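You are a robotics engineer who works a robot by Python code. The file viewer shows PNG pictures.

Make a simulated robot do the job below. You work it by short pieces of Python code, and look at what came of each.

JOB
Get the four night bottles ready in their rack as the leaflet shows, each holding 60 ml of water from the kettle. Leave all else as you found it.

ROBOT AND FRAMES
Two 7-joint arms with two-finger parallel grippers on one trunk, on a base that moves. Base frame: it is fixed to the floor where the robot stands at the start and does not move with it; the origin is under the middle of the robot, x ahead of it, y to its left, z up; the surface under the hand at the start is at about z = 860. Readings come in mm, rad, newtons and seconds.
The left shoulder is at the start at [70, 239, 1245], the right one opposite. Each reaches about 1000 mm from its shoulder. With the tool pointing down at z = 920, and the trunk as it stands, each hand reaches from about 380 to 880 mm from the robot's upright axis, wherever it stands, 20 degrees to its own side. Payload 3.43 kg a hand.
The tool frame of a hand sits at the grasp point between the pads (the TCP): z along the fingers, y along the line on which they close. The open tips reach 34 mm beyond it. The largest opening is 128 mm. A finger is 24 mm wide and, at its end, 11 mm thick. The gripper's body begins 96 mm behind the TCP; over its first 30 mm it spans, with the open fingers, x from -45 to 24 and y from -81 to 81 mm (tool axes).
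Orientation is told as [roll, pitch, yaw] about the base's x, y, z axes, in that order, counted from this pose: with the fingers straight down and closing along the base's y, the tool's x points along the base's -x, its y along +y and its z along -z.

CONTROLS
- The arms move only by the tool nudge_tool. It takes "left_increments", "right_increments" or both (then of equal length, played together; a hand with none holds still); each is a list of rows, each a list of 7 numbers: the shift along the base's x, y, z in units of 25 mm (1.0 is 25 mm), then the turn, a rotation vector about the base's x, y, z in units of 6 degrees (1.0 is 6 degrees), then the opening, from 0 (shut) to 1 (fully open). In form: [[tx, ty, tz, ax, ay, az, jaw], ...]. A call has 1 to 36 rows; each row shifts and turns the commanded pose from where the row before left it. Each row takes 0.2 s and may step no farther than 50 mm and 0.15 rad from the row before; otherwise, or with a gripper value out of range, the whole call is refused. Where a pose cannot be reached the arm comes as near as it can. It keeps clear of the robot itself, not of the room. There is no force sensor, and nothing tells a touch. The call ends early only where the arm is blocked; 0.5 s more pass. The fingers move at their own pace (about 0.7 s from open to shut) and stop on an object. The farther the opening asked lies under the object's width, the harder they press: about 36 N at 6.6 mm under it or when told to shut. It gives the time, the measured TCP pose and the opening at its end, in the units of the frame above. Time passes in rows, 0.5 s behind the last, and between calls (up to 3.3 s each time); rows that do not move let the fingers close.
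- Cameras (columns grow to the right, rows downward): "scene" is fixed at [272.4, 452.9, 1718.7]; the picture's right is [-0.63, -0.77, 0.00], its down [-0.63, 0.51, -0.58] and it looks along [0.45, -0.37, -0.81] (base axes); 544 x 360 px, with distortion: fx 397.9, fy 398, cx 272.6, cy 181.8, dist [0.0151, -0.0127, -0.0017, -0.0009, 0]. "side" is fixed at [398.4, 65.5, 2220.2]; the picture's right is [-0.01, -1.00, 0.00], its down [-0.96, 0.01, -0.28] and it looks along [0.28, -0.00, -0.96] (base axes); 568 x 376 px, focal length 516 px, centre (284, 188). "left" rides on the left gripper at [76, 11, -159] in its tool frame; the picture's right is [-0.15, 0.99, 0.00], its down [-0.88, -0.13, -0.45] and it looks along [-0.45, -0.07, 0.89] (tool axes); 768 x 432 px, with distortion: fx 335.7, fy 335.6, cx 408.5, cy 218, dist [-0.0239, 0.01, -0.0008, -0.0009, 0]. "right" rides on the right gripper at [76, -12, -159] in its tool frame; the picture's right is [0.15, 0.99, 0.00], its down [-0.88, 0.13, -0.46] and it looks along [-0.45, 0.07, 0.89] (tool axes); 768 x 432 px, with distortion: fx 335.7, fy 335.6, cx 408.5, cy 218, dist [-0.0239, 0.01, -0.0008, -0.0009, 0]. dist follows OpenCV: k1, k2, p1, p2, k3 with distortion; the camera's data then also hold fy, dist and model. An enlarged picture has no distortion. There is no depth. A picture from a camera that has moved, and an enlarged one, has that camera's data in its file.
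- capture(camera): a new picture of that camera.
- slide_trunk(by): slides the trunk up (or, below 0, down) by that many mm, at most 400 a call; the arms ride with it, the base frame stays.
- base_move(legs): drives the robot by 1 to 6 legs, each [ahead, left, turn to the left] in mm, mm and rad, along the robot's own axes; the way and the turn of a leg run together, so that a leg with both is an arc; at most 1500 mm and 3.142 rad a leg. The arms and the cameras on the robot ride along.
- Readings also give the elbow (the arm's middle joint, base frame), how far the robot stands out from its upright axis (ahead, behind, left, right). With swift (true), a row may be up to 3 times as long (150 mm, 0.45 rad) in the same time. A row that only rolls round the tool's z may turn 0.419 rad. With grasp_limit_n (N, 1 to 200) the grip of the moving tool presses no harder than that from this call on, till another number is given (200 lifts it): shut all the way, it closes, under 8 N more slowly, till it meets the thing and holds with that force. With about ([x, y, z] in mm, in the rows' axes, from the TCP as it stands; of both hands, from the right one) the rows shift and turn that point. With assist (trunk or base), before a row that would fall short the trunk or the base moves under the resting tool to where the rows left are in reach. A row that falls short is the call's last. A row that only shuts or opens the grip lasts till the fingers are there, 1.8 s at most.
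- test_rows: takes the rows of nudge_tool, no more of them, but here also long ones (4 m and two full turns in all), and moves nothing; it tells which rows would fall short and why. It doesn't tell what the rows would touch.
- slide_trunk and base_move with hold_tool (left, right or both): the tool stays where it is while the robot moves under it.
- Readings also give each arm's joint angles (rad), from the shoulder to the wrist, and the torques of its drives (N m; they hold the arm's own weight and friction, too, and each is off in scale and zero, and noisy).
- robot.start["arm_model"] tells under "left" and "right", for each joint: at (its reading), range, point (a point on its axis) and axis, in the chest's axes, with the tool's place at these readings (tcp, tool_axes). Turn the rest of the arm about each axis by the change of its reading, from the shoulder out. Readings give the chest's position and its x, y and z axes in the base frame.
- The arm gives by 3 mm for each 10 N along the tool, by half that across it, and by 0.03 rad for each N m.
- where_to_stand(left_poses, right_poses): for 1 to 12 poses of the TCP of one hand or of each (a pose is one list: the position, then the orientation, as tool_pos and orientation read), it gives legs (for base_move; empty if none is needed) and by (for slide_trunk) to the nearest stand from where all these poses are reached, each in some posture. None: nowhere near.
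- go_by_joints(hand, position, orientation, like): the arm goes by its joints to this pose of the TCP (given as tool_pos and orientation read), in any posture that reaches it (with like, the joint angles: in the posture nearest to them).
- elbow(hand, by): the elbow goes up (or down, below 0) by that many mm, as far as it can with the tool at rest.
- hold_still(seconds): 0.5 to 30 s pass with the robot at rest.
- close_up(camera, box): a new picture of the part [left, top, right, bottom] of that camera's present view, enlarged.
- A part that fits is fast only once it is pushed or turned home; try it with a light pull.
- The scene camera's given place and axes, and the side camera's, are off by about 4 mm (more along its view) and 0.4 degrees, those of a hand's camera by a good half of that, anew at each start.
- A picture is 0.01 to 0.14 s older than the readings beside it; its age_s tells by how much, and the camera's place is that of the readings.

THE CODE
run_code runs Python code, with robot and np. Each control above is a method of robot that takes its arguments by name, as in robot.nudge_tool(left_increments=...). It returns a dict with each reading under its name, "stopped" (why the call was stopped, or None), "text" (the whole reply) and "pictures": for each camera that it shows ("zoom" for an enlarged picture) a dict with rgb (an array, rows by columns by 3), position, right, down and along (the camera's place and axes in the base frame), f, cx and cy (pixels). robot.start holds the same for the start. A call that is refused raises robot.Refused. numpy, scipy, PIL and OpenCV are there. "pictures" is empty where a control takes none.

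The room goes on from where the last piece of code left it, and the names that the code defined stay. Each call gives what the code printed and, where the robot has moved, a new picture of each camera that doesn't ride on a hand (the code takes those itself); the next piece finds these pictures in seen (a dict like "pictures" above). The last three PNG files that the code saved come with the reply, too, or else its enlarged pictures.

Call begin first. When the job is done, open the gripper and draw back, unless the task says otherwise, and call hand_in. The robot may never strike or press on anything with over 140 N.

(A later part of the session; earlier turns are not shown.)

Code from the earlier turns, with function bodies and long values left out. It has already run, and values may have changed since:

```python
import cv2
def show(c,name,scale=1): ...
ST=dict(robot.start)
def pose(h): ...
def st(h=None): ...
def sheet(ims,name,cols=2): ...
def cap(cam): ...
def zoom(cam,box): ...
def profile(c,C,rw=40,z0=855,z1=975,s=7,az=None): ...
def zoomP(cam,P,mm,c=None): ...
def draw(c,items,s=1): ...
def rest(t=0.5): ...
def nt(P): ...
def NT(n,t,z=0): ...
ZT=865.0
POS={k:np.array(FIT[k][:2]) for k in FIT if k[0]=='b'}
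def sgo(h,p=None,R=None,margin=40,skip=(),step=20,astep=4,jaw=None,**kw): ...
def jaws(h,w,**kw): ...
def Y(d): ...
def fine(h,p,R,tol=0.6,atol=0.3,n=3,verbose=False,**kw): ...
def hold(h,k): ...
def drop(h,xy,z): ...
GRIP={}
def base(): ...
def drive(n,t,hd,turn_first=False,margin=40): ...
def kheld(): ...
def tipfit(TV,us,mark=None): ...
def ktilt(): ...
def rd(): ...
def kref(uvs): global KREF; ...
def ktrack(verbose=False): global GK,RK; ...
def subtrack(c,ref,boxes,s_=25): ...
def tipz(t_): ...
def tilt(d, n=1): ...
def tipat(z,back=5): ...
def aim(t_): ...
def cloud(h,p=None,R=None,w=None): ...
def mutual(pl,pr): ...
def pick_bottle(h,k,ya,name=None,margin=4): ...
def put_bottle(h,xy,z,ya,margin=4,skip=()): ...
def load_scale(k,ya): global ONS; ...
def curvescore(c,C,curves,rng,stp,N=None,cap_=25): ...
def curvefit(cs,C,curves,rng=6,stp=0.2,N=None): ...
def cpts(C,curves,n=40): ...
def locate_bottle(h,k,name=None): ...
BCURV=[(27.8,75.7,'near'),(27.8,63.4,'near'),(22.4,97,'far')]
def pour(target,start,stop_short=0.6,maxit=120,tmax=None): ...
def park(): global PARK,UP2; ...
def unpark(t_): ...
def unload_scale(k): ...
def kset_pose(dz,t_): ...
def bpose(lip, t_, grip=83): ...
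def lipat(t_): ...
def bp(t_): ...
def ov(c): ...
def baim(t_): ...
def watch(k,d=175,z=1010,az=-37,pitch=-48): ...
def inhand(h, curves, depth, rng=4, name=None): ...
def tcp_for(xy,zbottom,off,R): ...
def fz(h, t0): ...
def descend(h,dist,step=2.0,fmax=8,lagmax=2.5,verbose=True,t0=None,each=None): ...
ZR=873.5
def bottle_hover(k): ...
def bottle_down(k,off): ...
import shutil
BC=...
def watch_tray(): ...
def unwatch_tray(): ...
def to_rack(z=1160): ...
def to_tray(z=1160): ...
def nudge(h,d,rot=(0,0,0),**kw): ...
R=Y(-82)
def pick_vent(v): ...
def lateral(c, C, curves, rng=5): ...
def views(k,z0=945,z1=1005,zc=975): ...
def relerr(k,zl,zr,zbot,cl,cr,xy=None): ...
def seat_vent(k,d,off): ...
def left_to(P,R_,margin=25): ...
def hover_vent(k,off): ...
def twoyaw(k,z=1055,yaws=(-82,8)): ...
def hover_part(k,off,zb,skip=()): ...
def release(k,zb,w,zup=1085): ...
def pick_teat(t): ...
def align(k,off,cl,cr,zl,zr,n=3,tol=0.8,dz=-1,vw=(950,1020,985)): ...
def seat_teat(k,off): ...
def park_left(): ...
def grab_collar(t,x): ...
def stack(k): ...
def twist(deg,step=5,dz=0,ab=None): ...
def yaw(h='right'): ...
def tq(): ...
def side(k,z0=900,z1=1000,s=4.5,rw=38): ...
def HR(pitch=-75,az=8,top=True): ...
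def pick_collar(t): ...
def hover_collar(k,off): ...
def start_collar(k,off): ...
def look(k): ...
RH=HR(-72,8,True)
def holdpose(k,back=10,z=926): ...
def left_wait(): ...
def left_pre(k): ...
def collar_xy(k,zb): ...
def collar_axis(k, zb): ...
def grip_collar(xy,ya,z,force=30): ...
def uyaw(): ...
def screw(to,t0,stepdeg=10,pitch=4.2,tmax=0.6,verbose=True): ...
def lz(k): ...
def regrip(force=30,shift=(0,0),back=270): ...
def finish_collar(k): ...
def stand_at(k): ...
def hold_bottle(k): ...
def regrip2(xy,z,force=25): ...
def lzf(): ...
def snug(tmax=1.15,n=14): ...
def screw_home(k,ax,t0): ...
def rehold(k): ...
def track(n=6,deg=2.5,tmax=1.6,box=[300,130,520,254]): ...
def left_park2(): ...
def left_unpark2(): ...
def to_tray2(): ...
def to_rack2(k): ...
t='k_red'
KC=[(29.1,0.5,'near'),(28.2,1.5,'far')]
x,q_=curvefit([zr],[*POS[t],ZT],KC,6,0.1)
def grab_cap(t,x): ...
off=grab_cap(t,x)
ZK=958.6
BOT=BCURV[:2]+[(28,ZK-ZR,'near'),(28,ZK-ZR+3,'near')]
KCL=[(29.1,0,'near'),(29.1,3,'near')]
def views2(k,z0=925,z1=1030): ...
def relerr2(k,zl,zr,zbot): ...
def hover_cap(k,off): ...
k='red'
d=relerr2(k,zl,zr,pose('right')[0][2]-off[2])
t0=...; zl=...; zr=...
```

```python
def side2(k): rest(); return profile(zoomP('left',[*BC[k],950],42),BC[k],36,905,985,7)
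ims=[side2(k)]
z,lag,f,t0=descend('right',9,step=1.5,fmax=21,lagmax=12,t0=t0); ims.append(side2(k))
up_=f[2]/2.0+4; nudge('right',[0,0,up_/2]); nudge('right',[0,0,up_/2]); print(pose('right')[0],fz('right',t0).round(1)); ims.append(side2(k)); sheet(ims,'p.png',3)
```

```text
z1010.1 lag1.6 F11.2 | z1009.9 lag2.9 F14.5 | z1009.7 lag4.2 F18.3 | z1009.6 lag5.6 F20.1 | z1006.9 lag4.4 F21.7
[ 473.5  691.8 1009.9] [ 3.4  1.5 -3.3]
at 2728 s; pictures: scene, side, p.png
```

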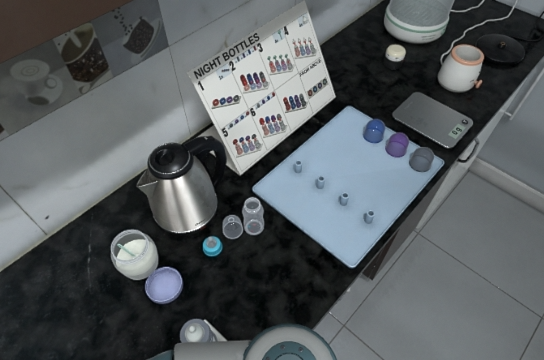

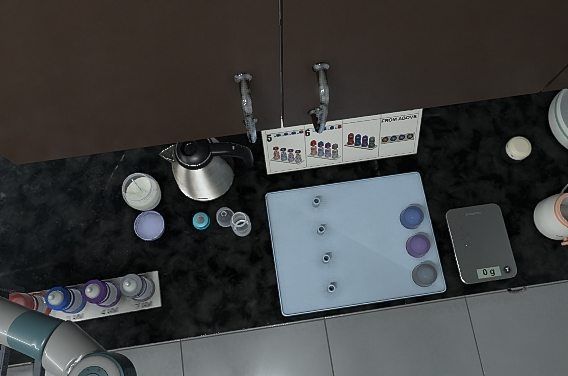

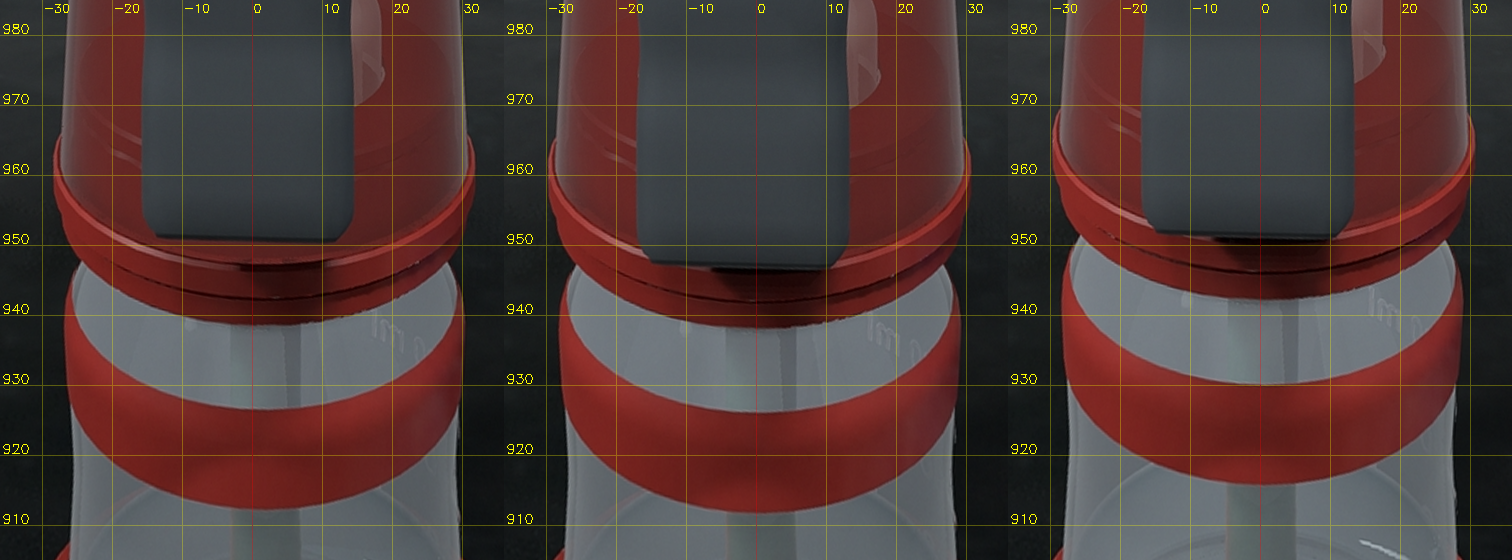

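```python
def finish_cap(k,t0):
    z,lag,f,_=descend('right',9,step=1.2,fmax=1.5,lagmax=3,t0=t0)
    jaws('right',72); rest(); drop('right',BC[k],961.7)
    p,R_=pose('right'); sgo('right',[p[0],p[1],1085],R_,margin=-1,skip=stack(k),step=8); rest()
    zl=zoomP('left',[*BC[k],960],80); show(profile(zl,BC[k],42,880,1030,5),'p.png')
    zr=zoomP('right',[*BC[k],970],45); show(draw(zr,cpts([*BC[k],961.7],KC[:1]),1.0),'r.png')
finish_cap(k,t0)
```

```text
z1009.5 lag0.6 F-1.6 | z1007.1 lag-0.6 F-1.0 | z1007.2 lag0.7 F1.3 | z1007.1 lag1.8 F3.1
at 2735 s; pictures: scene, side, p.png, r.png
```

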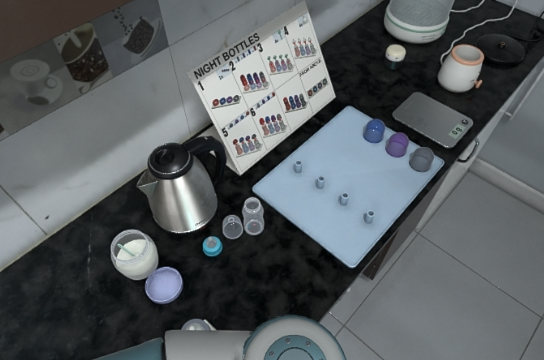

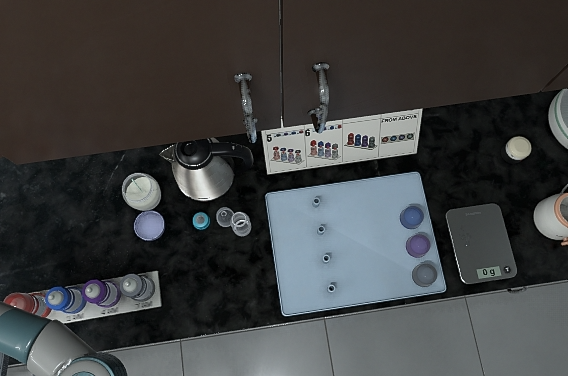

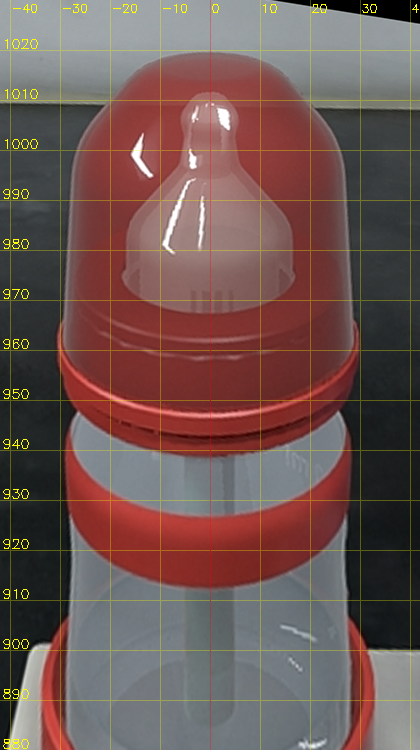

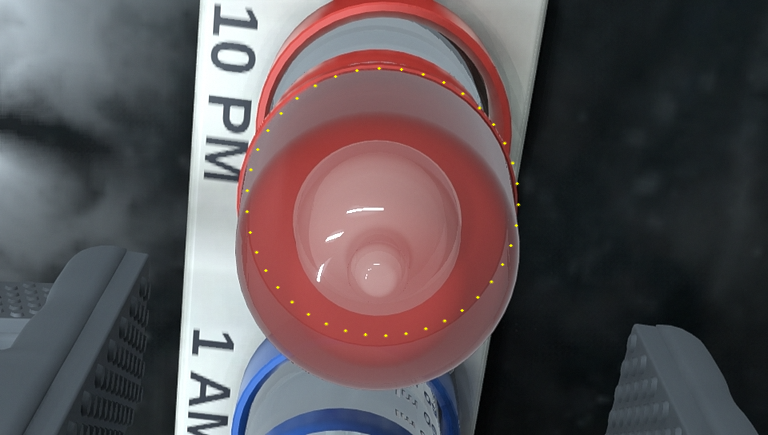

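```python
s0=robot.start['pictures']['scene']['rgb']; s1=cap('scene')['rgb']; 
def crop(im,b,s=6): return cv2.resize(im[b[1]:b[3],b[0]:b[2]],None,fx=s,fy=s,interpolation=cv2.INTER_CUBIC)
sheet([crop(s0,[365,25,445,85]),crop(seen['scene']['rgb'],[365,25,445,85]),crop(s1,[365,25,445,85])],'p.png',3)
```

```text
at 2735 s; pictures: p.png
```

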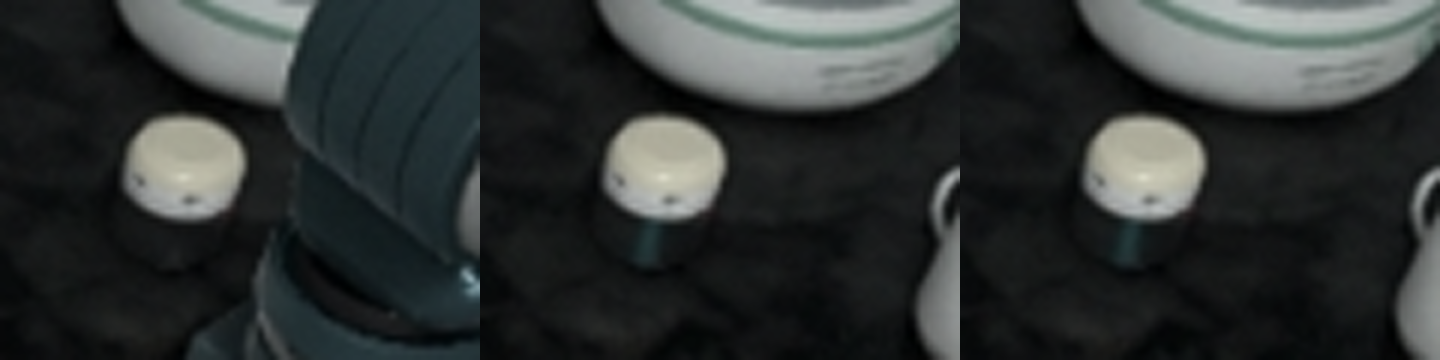

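```python
def pick_cap(t):
    sgo('right',[*POS[t],1060],R,margin=25,jaw=72/128.2); sgo('right',[*POS[t],985],R,margin=8,skip=(t,),step=12); rest()
    zr=zoomP('right',[*POS[t],890],50); x,q_=curvefit([zr],[*POS[t],ZT],KC,6,0.1); print(t,x.round(1),(x-POS[t]).round(1),q_)
    show(draw(zr,cpts([*x,ZT],KC),0.8),'loc.png')
    if np.linalg.norm(x-POS[t])>5.5 or q_>0.8: raise RuntimeError('cap?')
    return grab_cap(t,x)
def align2(k,off,zl,zr,n=3,tol=0.8):
    for i in range(n+1):
        d=relerr2(k,zl,zr,pose('right')[0][2]-off[2]-1); print('d',d.round(2))
        if np.linalg.norm(d)<tol or i==n: break
        if np.linalg.norm(d)>5: raise RuntimeError('big offset')
        nudge('right',[d[0]*.9,d[1]*.9,0]); zl,zr=views2(k)
    return d
to_tray2(); off=pick_cap('k_blue'); k='blue'; to_rack2(k); zl,zr=hover_cap(k,off); d=align2(k,off,zl,zr)
```

```text
base n,t [-26.6  53.2] hd 8.19 clear [('left:k_red', 64), ('left:c_red', 71)]
k_blue [ 701.1 -274.8] [ 2.  -2.6] 0.53
(array([ 0.677, -1.567,  0.4  ]), array([-0.194,  0.218, -0.044]))
w 56.9 [ 701.  -273.9  910.3]
off [ 0.4  1.4 45.3] 0.51 56.9
base n,t [-132.7  497. ] hd 8.71 clear [('left:k_red', 62), ('left:c_red', 69)]
mutual 48
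(array([ 1.168, -1.219,  0.19 ]), array([ 0.049,  0.065, -0.296]))
  e [ 0.18 -0.98] bottle -1.2 0.56 part -0.75 0.72
  e [-0.95 -0.32] bottle 2.06 0.68 part 1.33 0.74
d [-0.87  0.3 ]
  e [ 0.18 -0.98] bottle -1.11 0.57 part -1.45 0.71
  e [-0.95 -0.31] bottle 1.36 0.69 part 1.05 0.73
d [-0.2  -0.38]
at 2807 s; pictures: scene, side, ih.png, p.png, r.png
```

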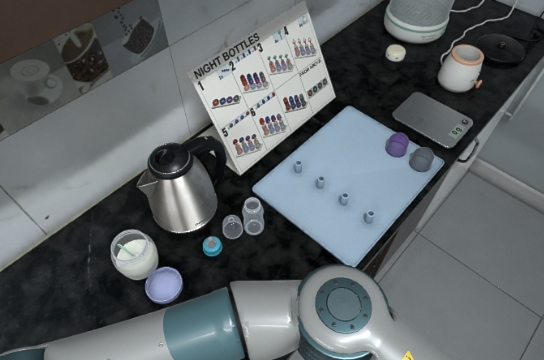

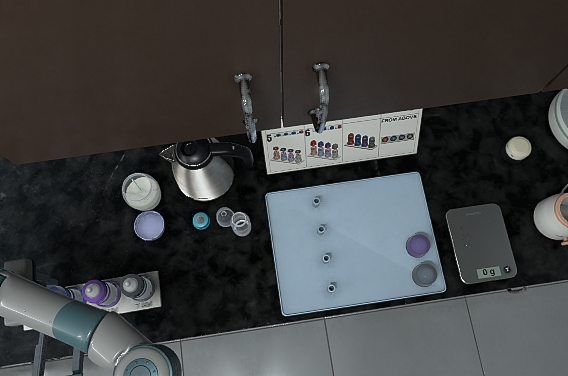

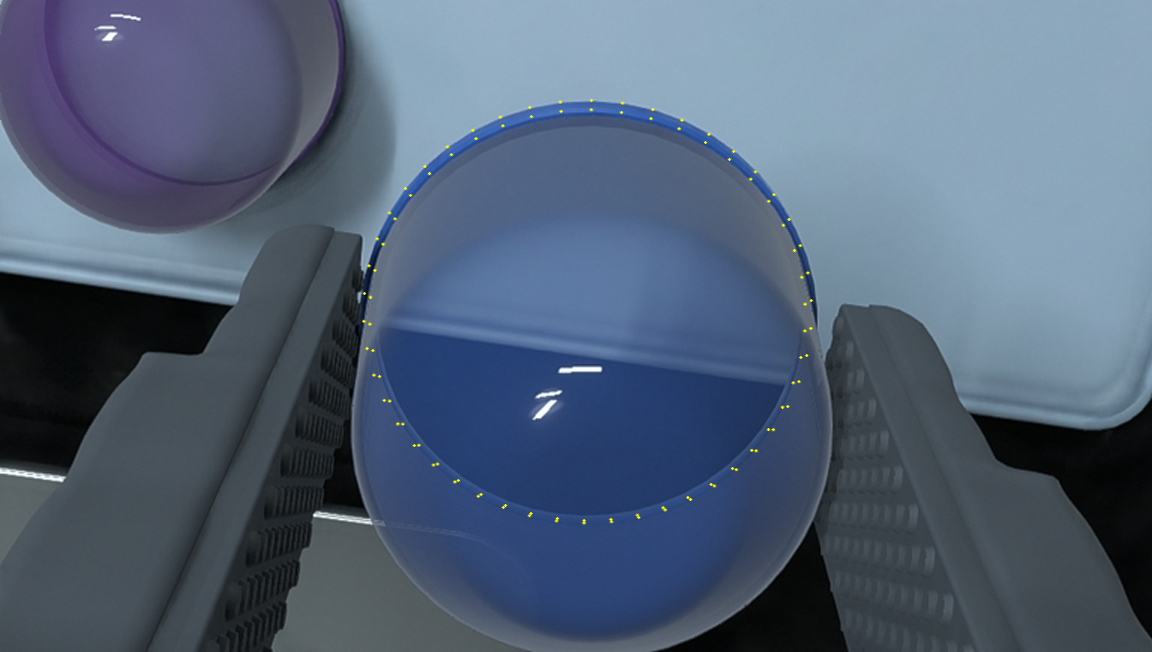

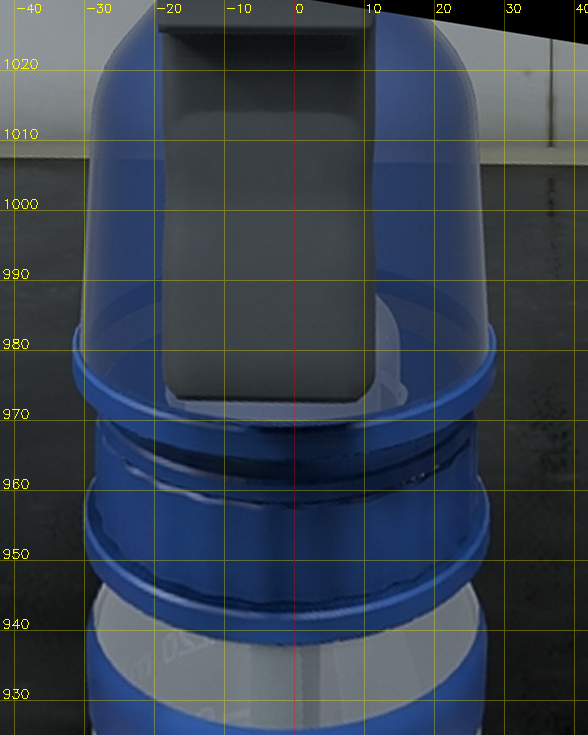

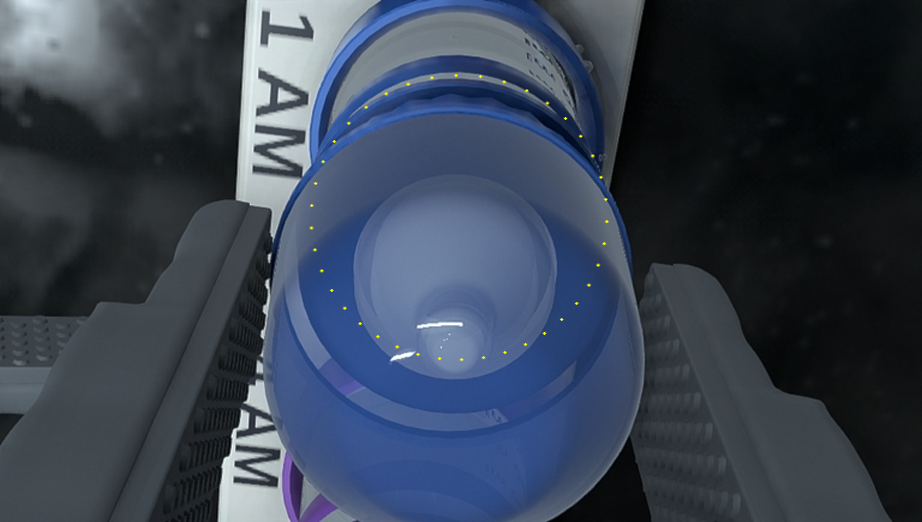

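```python
def press_cap(k,off):
    z,lag,f,t0=descend('right',28,step=2,fmax=7,lagmax=5); print('bottom',z-off[2]); ims=[side2(k)]
    if z-off[2]>967: show(ims[0],'p.png'); raise RuntimeError('cap hangs high')
    z,lag,f,t0=descend('right',10,step=1.5,fmax=19.5,lagmax=12,t0=t0); ims.append(side2(k))
    up_=f[2]/2.0+4; nudge('right',[0,0,up_/2]); nudge('right',[0,0,up_/2]); print(pose('right')[0],fz('right',t0).round(1)); ims.append(side2(k)); sheet(ims,'p.png',3)
    return t0
nudge('right',[-0.2,-0.3,0]); t0=press_cap(k,off)
```

```text
z1026.2 lag-0.5 F-0.0 | z1024.0 lag-0.7 F0.6 | z1023.1 lag0.4 F0.6 | z1020.9 lag0.2 F0.5 | z1018.7 lag0.0 F0.4 | z1016.8 lag0.1 F0.7 | z1014.2 lag-0.5 F0.5 | z1012.8 lag0.1 F0.5 | z1010.5 lag-0.2 F0.8 | z1009.2 lag0.5 F0.7 | z1009.2 lag2.5 F3.5 | z1009.1 lag4.4 F8.3
bottom 963.8100153725794
z1009.1 lag1.5 F9.8 | z1009.1 lag3.0 F13.3 | z1009.1 lag4.5 F15.7 | z1009.0 lag5.9 F18.9 | z1008.7 lag7.1 F20.7
[ 487.7  606.4 1011.4] [ 2.2  0.4 -2.3]
at 2819 s; pictures: scene, side, p.png
```

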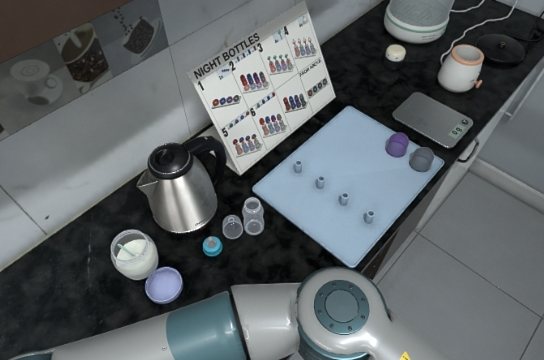

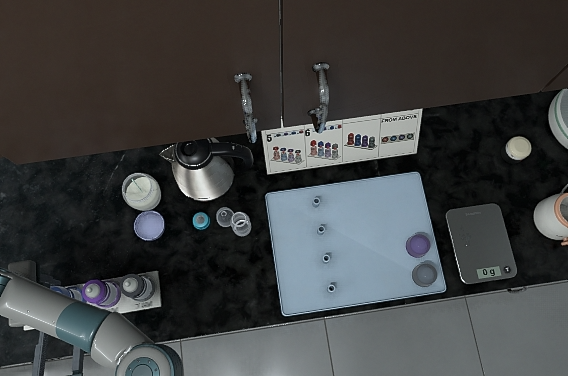

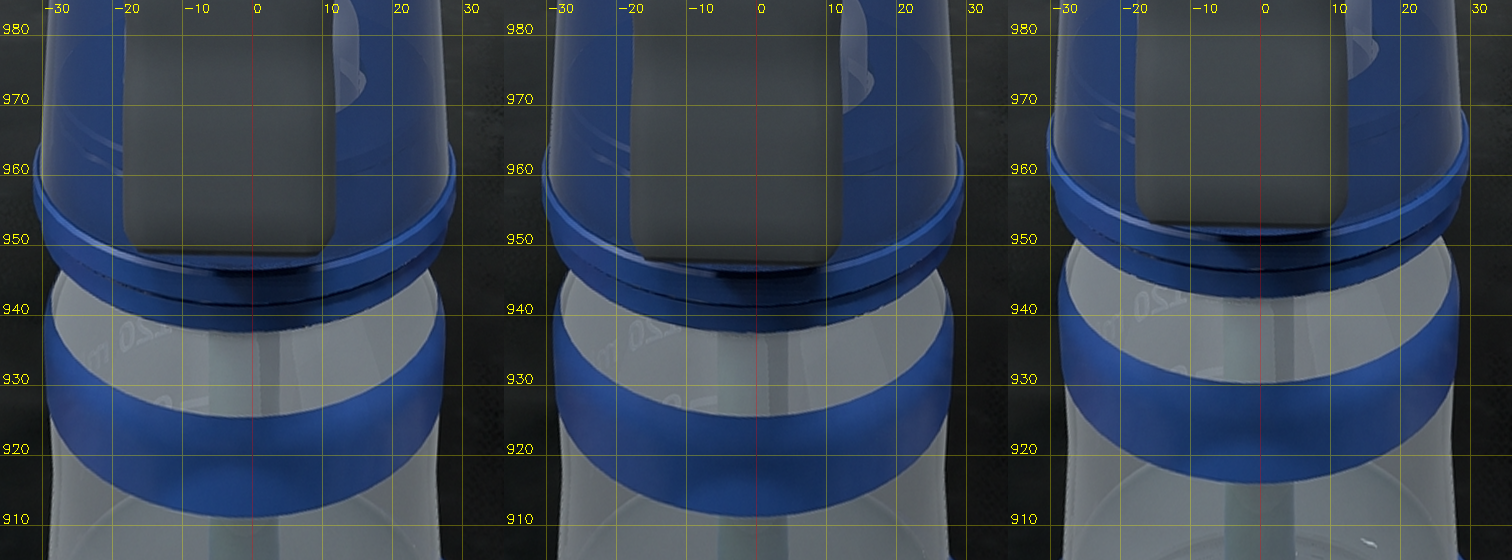

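```python
finish_cap(k,t0); shutil.copy('p.png','p0.png')
to_tray2(); off=pick_cap('k_purple'); k='purple'; to_rack2(k); zl,zr=hover_cap(k,off); d=align2(k,off,zl,zr)
shutil.copy('p0.png','p1.png')
```

```text
z1010.2 lag-0.1 F-0.5 | z1008.2 lag-0.9 F-0.7 | z1007.2 lag-0.7 F-0.2 | z1007.2 lag0.5 F1.7
base n,t [-31.7  54.2] hd 8.02 clear [('left:k_red', 58), ('left:k_blue', 63)]
k_purple [ 624.7 -285.5] [ 1.4 -2.6] 0.58
(array([0.194, 0.793, 0.2  ]), array([-0.046,  0.034,  0.013]))
w 57.0 [ 624.8 -286.6  910.1]
off [ 0.6  0.3 45.1] 0.47 57.0
base n,t [-130.3  417.4] hd 8.31 clear [('left:k_red', 55), ('left:k_blue', 60)]
mutual 50
(array([ 0.015, -0.106,  1.199]), array([ 0.073, -0.105, -0.124]))
  e [ 0.19 -0.98] bottle 0.68 0.57 part 3.57 0.59
  e [-0.96 -0.28] bottle 1.36 0.9 part -0.03 0.78
d [-2.2   2.52]
  e [ 0.19 -0.98] bottle 0.58 0.57 part 0.6 0.61
  e [-0.96 -0.3 ] bottle 0.62 0.85 part 0.77 0.68
d [0.14 0.05]
at 2894 s; pictures: scene, side, p.png, r.png, p1.png
```

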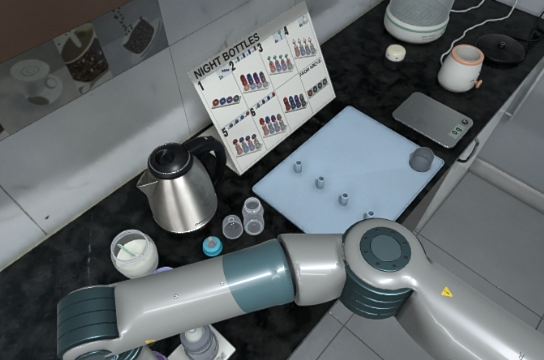

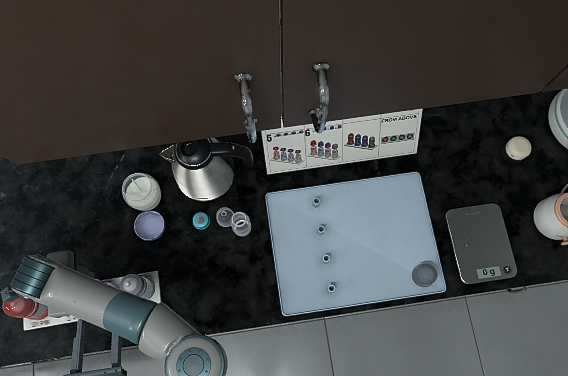

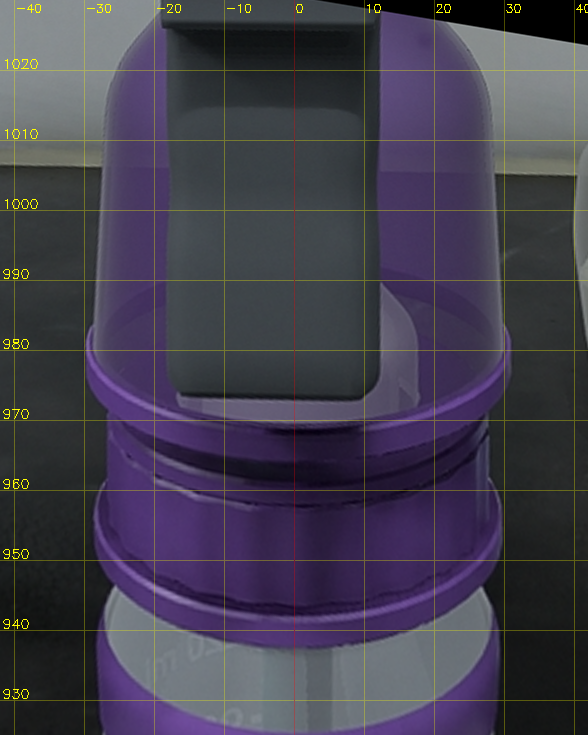

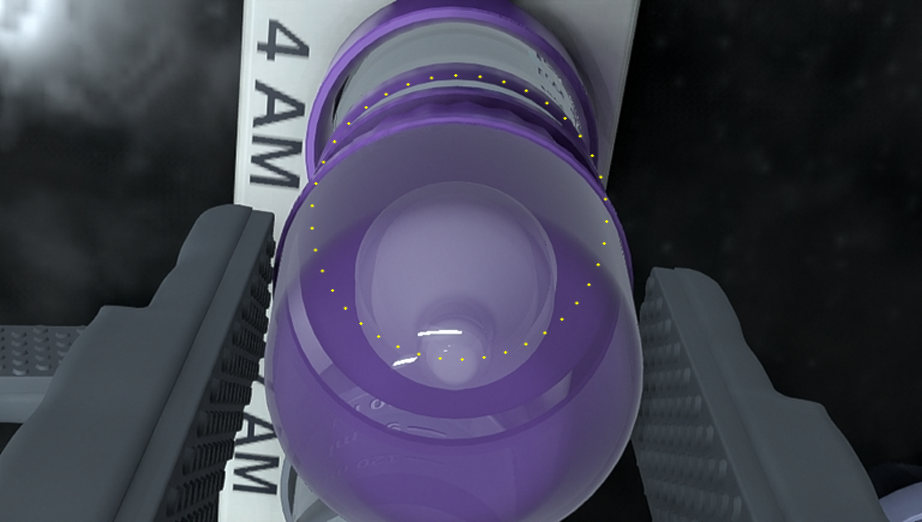

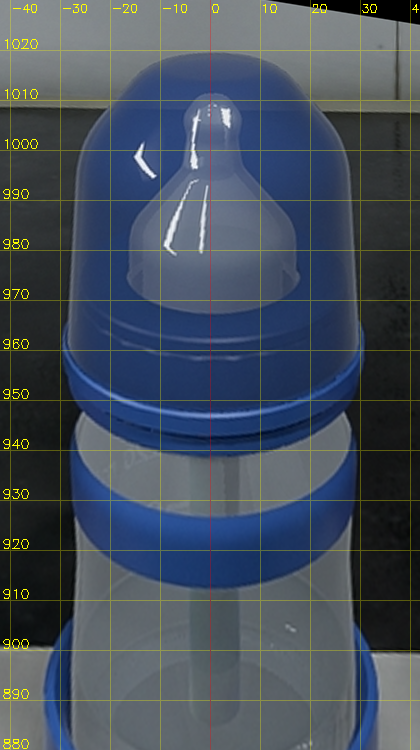

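```python
t0=press_cap(k,off)
```

```text
z1027.0 lag0.9 F-0.0 | z1024.5 lag0.4 F-0.8 | z1021.1 lag-1.0 F-0.2 | z1020.4 lag0.3 F0.4 | z1018.8 lag0.7 F0.3 | z1019.1 lag3.0 F0.1 | z1015.3 lag1.2 F-0.1 | z1013.6 lag1.5 F-0.0 | z1012.0 lag1.9 F0.1 | z1010.4 lag2.3 F0.7 | z1010.2 lag4.1 F3.7 | z1008.1 lag4.0 F8.5
bottom 963.0005812962405
z1008.1 lag1.5 F12.0 | z1008.1 lag3.0 F15.0 | z1008.0 lag4.4 F16.5 | z1008.0 lag5.9 F18.4 | z1007.2 lag6.6 F21.5
[ 504.4  521.8 1012.3] [ 0.2  0.1 -1.7]
at 2905 s; pictures: scene, side, p.png
```

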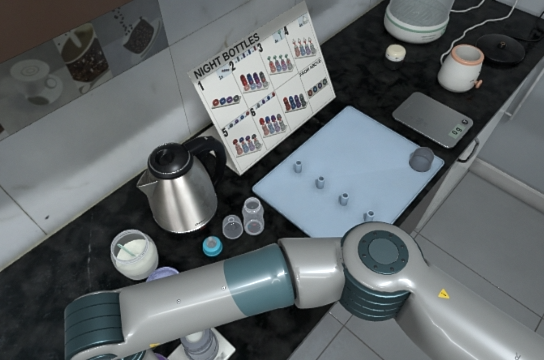

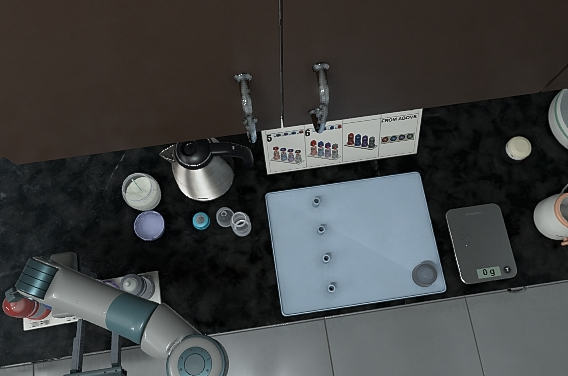

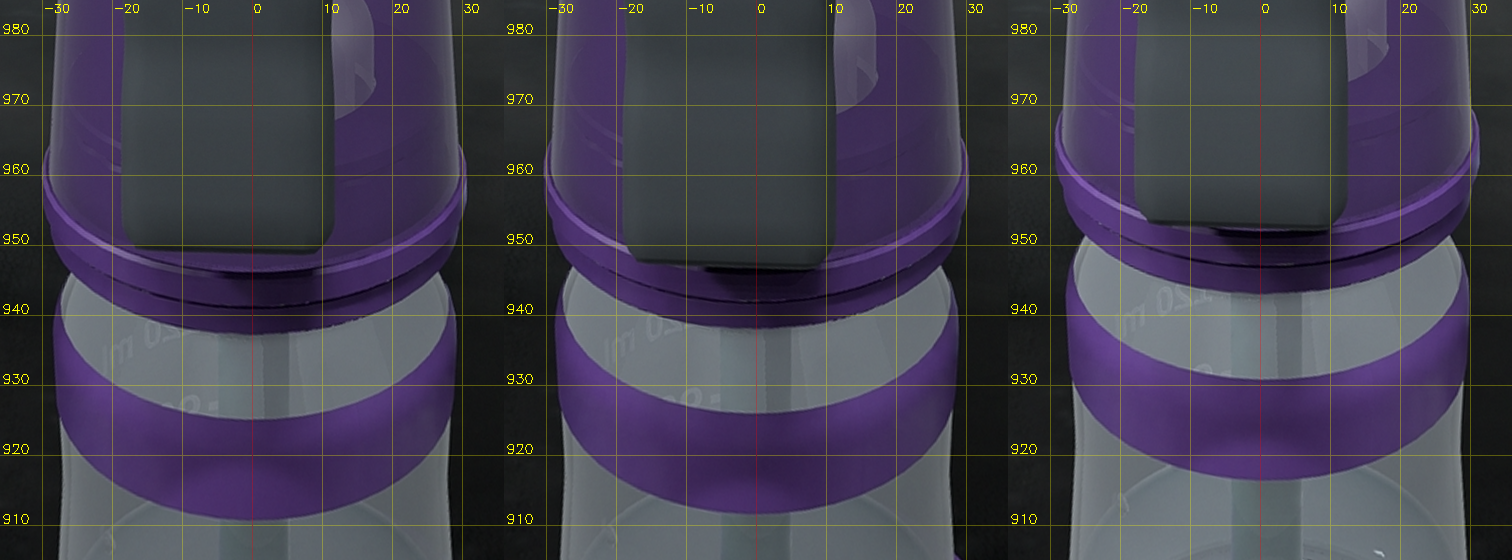

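```python
finish_cap(k,t0); shutil.copy('p.png','p0.png')
to_tray2(); off=pick_cap('k_grey'); k='grey'; to_rack2(k); zl,zr=hover_cap(k,off); d=align2(k,off,zl,zr)
shutil.copy('p0.png','p1.png')
```

```text
z1010.6 lag-0.2 F-1.1 | z1008.6 lag-1.0 F-1.2 | z1007.1 lag-1.3 F-1.4 | z1006.4 lag-0.8 F-0.5 | z1006.4 lag0.4 F1.0 | z1006.3 lag1.5 F3.8
base n,t [-34.8  58. ] hd 7.79 clear [('left:k_red', 64), ('left:k_blue', 68)]
k_grey [ 548.5 -295.3] [ 0.4 -1.6] 0.57
(array([-0.173,  1.058, -0.5  ]), array([ 0.092,  0.218, -0.331]))
w 57.4 [ 548.2 -296.5  910.6]
off [-1.   0.5 45.6] 0.49 57.4
base n,t [-129.3  333.7] hd 7.91 clear [('left:k_red', 64), ('left:k_blue', 68)]
mutual 48
(array([ 1.13 ,  0.404, -1.297]), array([0.025, 0.235, 0.105]))
  e [ 0.18 -0.98] bottle -0.56 0.62 part -0.61 0.76
  e [-0.96 -0.29] bottle -0.31 0.87 part -0.09 0.87
d [ 0.23 -0.  ]
at 2978 s; pictures: scene, side, p.png, r.png, p1.png
```

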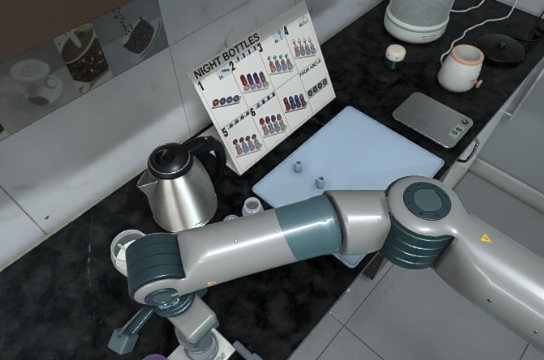

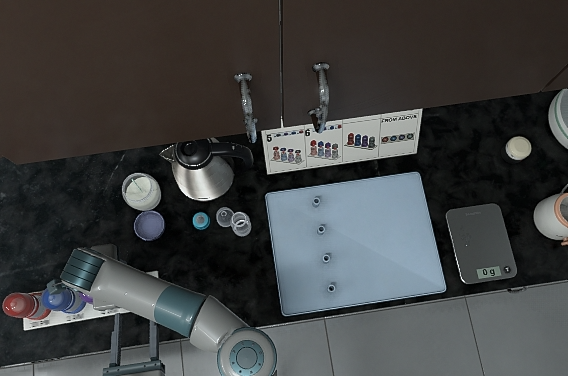

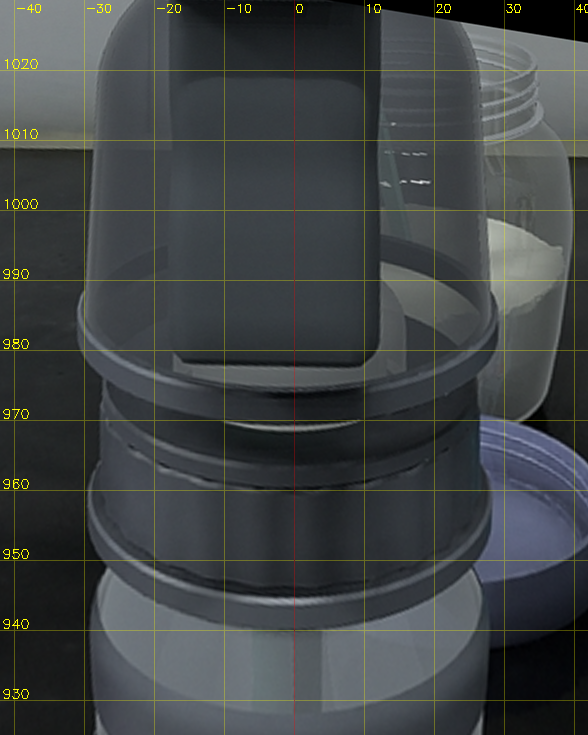

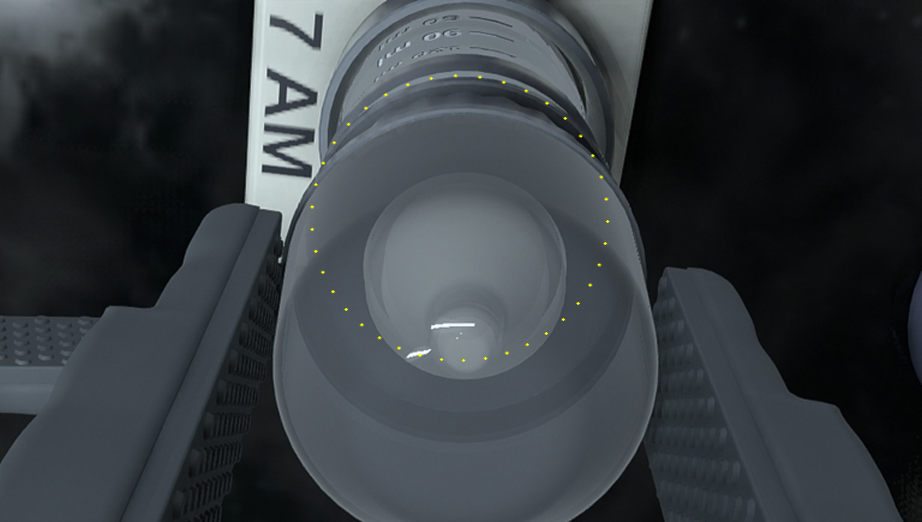

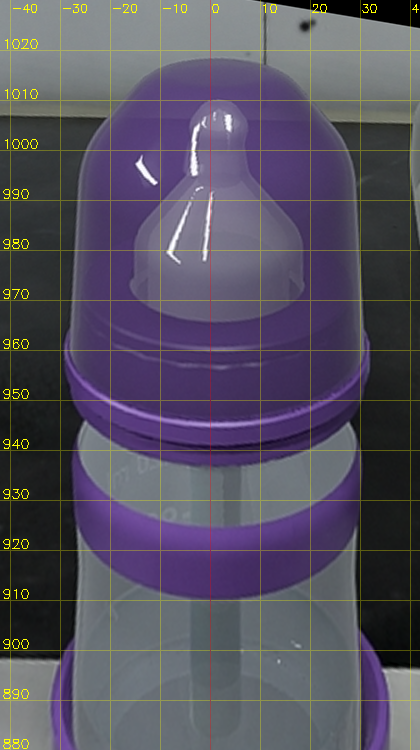

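```python
t0=press_cap(k,off)
```

```text
z1029.2 lag0.4 F-0.0 | z1025.6 lag-1.2 F-0.1 | z1024.4 lag-0.4 F-0.2 | z1022.0 lag-0.8 F-0.1 | z1020.1 lag-0.7 F0.2 | z1018.4 lag-0.4 F0.1 | z1016.2 lag-0.6 F0.1 | z1013.6 lag-1.2 F0.4 | z1013.0 lag0.2 F0.0 | z1010.4 lag-0.4 F-0.3 | z1008.7 lag-0.1 F0.1 | z1008.6 lag1.8 F5.2 | z1008.7 lag3.9 F9.2
bottom 963.0970713244574
z1008.6 lag1.4 F11.4 | z1008.6 lag2.9 F13.0 | z1008.6 lag4.4 F16.4 | z1008.4 lag5.7 F19.9
[ 518.6  432.9 1011.2] [ 2.3  0.  -2.7]
at 2989 s; pictures: scene, side, p.png
```

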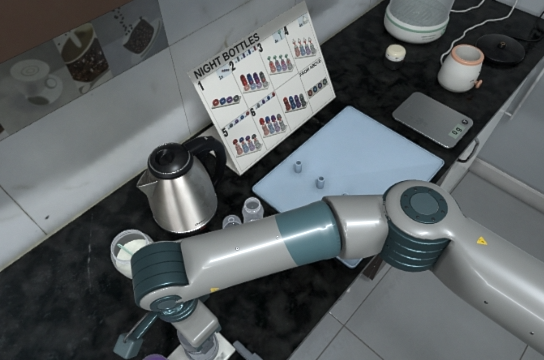

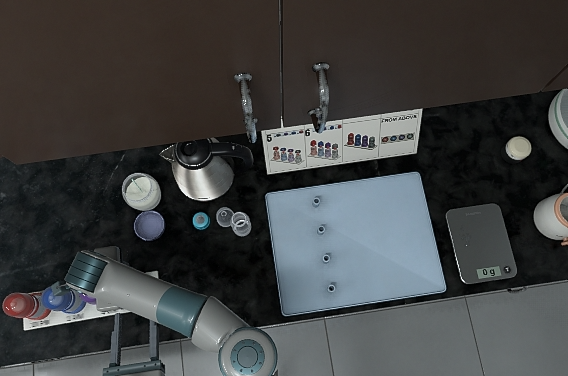

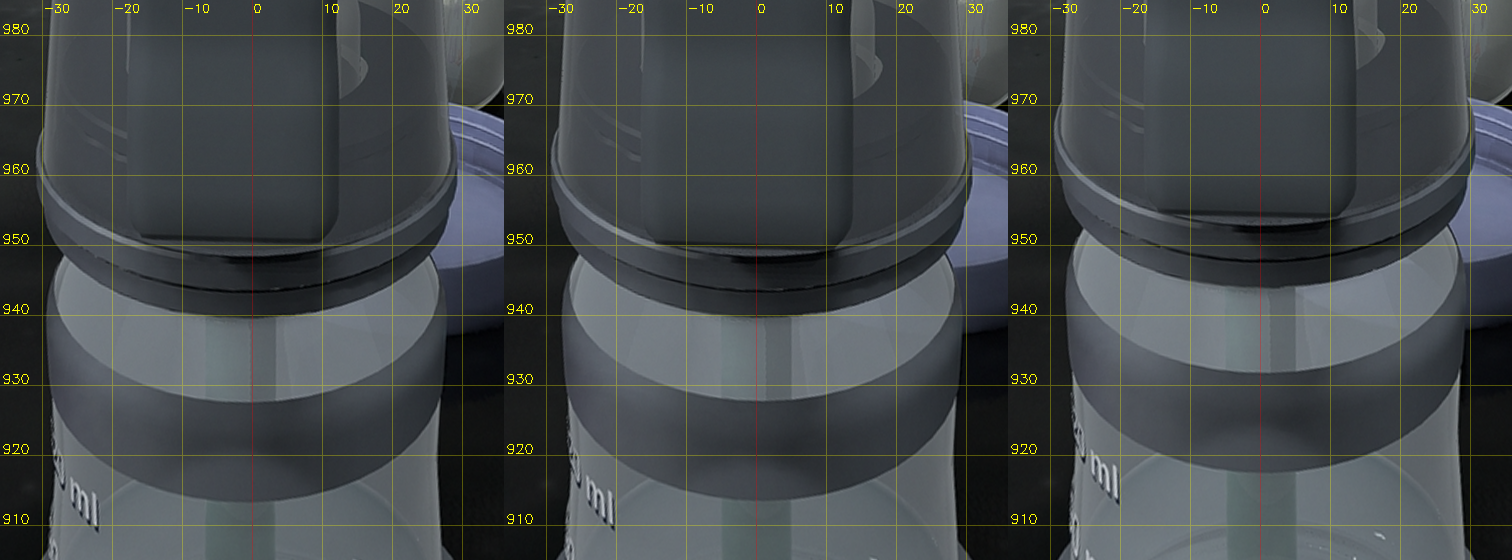

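```python
finish_cap(k,t0)
p,_=pose('right'); sgo('right',[p[0],p[1],1150],R,margin=8); left_wait(); b=nt(base()); sgo('right',NT(b[0]+520,b[1]-260,1150),R,margin=40)
drive(-200,455,8); jaws('left',128); jaws('right',128); rest(); st()
show(zoomP('left',[*(BC['blue']+BC['purple'])/2,945],115),'l.png',1.6)
show(cap('left'),'l2.png',1.3)
```

```text
z1011.2 lag1.1 F-0.6 | z1009.9 lag1.0 F-1.2 | z1008.5 lag0.8 F-1.0 | z1008.5 lag2.0 F1.2 | z1008.5 lag3.2 F3.9
base n,t [-202.4  451.3] hd 7.68 clear [('left:k_grey', 79), ('left:c_purple', 81)]
left [293.8 527.8 971.8] [   0.1   72.1 -172. ] w 128.2 elb [51.5, 829.2, 986.3] q [0.812, 0.368, -1.51, 2.224, -0.442, -1.808, -1.74]
right [ 288.1  232.  1149.3] [ -0.2   0.5 -82.2] w 126.9 elb [172.1, -81.9, 1311.3] q [1.674, 0.89, -1.368, 2.053, -1.377, 1.78, -0.382]
at 3009 s; pictures: scene, side, r.png, l.png, l2.png
```

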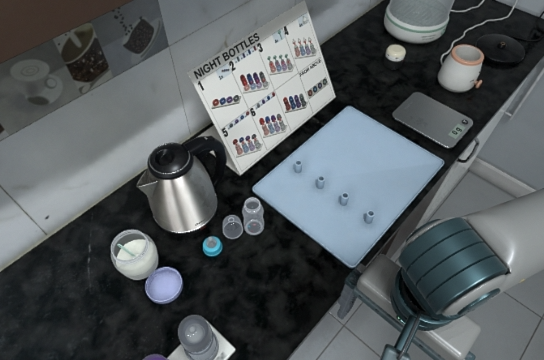

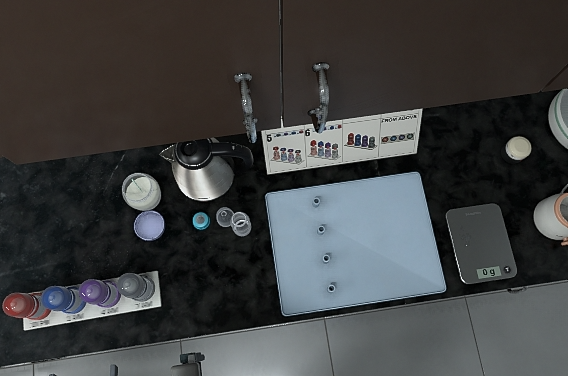

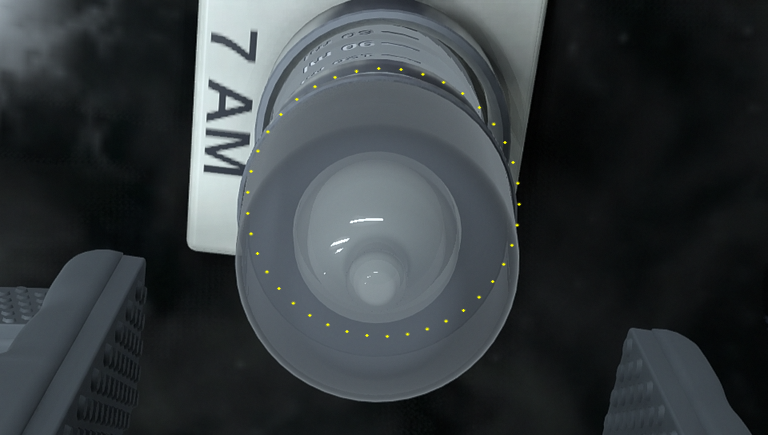

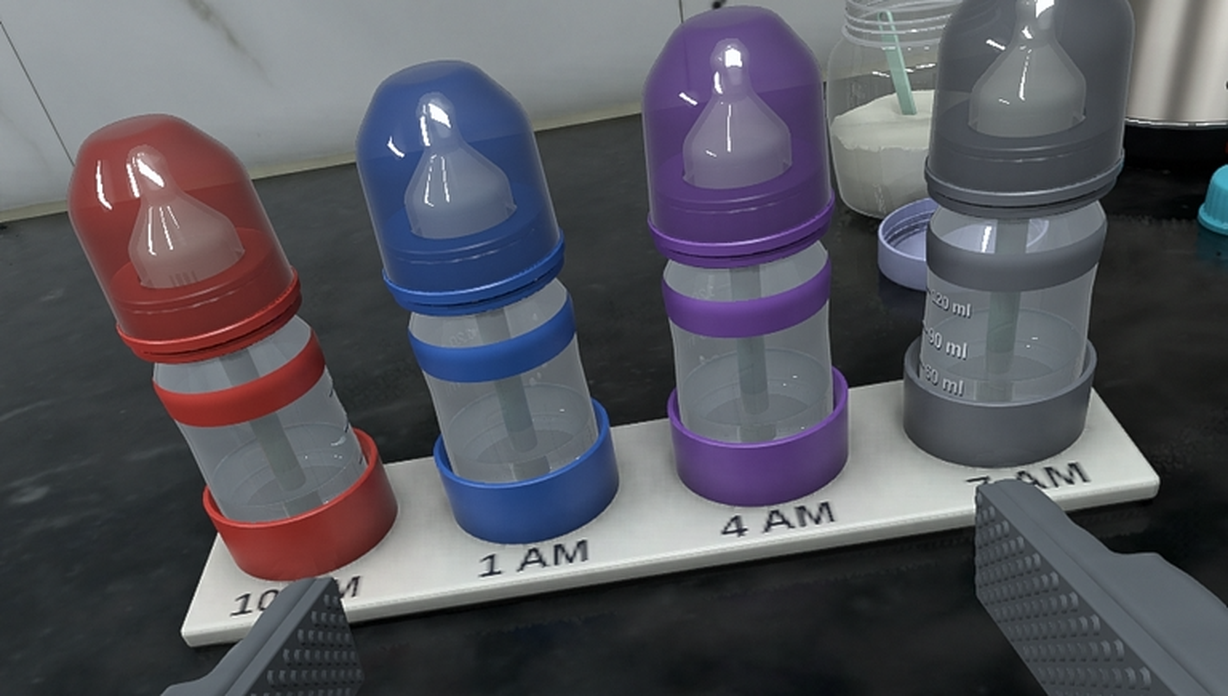

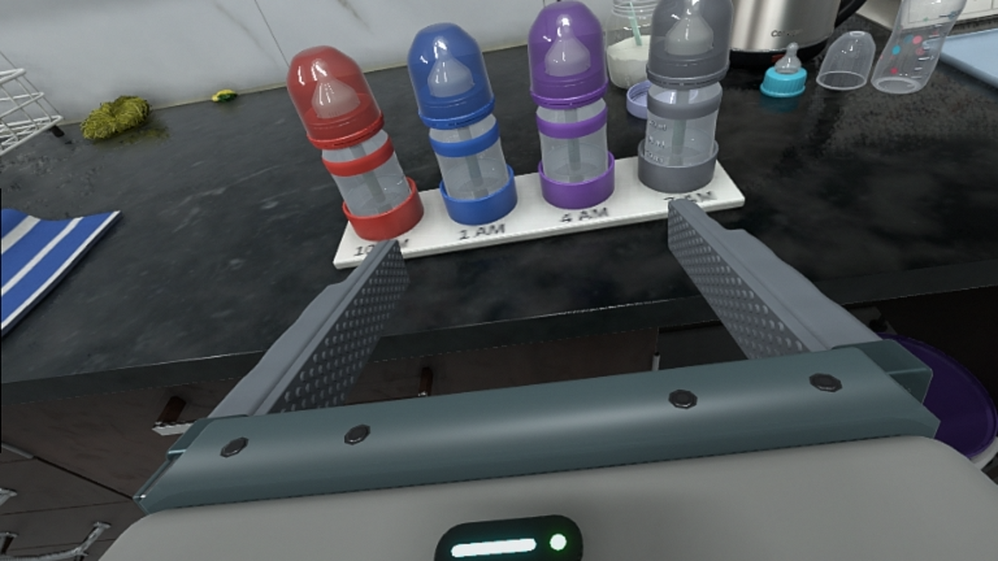

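```python
a=robot.start['pictures']['side']['rgb']; b=cap('side')['rgb']
big=lambda im: cv2.resize(im,None,fx=1.7,fy=1.7,interpolation=cv2.INTER_CUBIC)
sheet([big(a[90:]),big(b[90:])],'p.png',1)
a=robot.start['pictures']['scene']['rgb']; b=cap('scene')['rgb']
sheet([cv2.resize(i_,None,fx=1.4,fy=1.4,interpolation=cv2.INTER_CUBIC) for i_ in(a,b)],'q.png',2)
show(zoom('side',[315,100,425,172]),'r.png',1.6)
```

```text
at 3009 s; pictures: p.png, q.png, r.png
```

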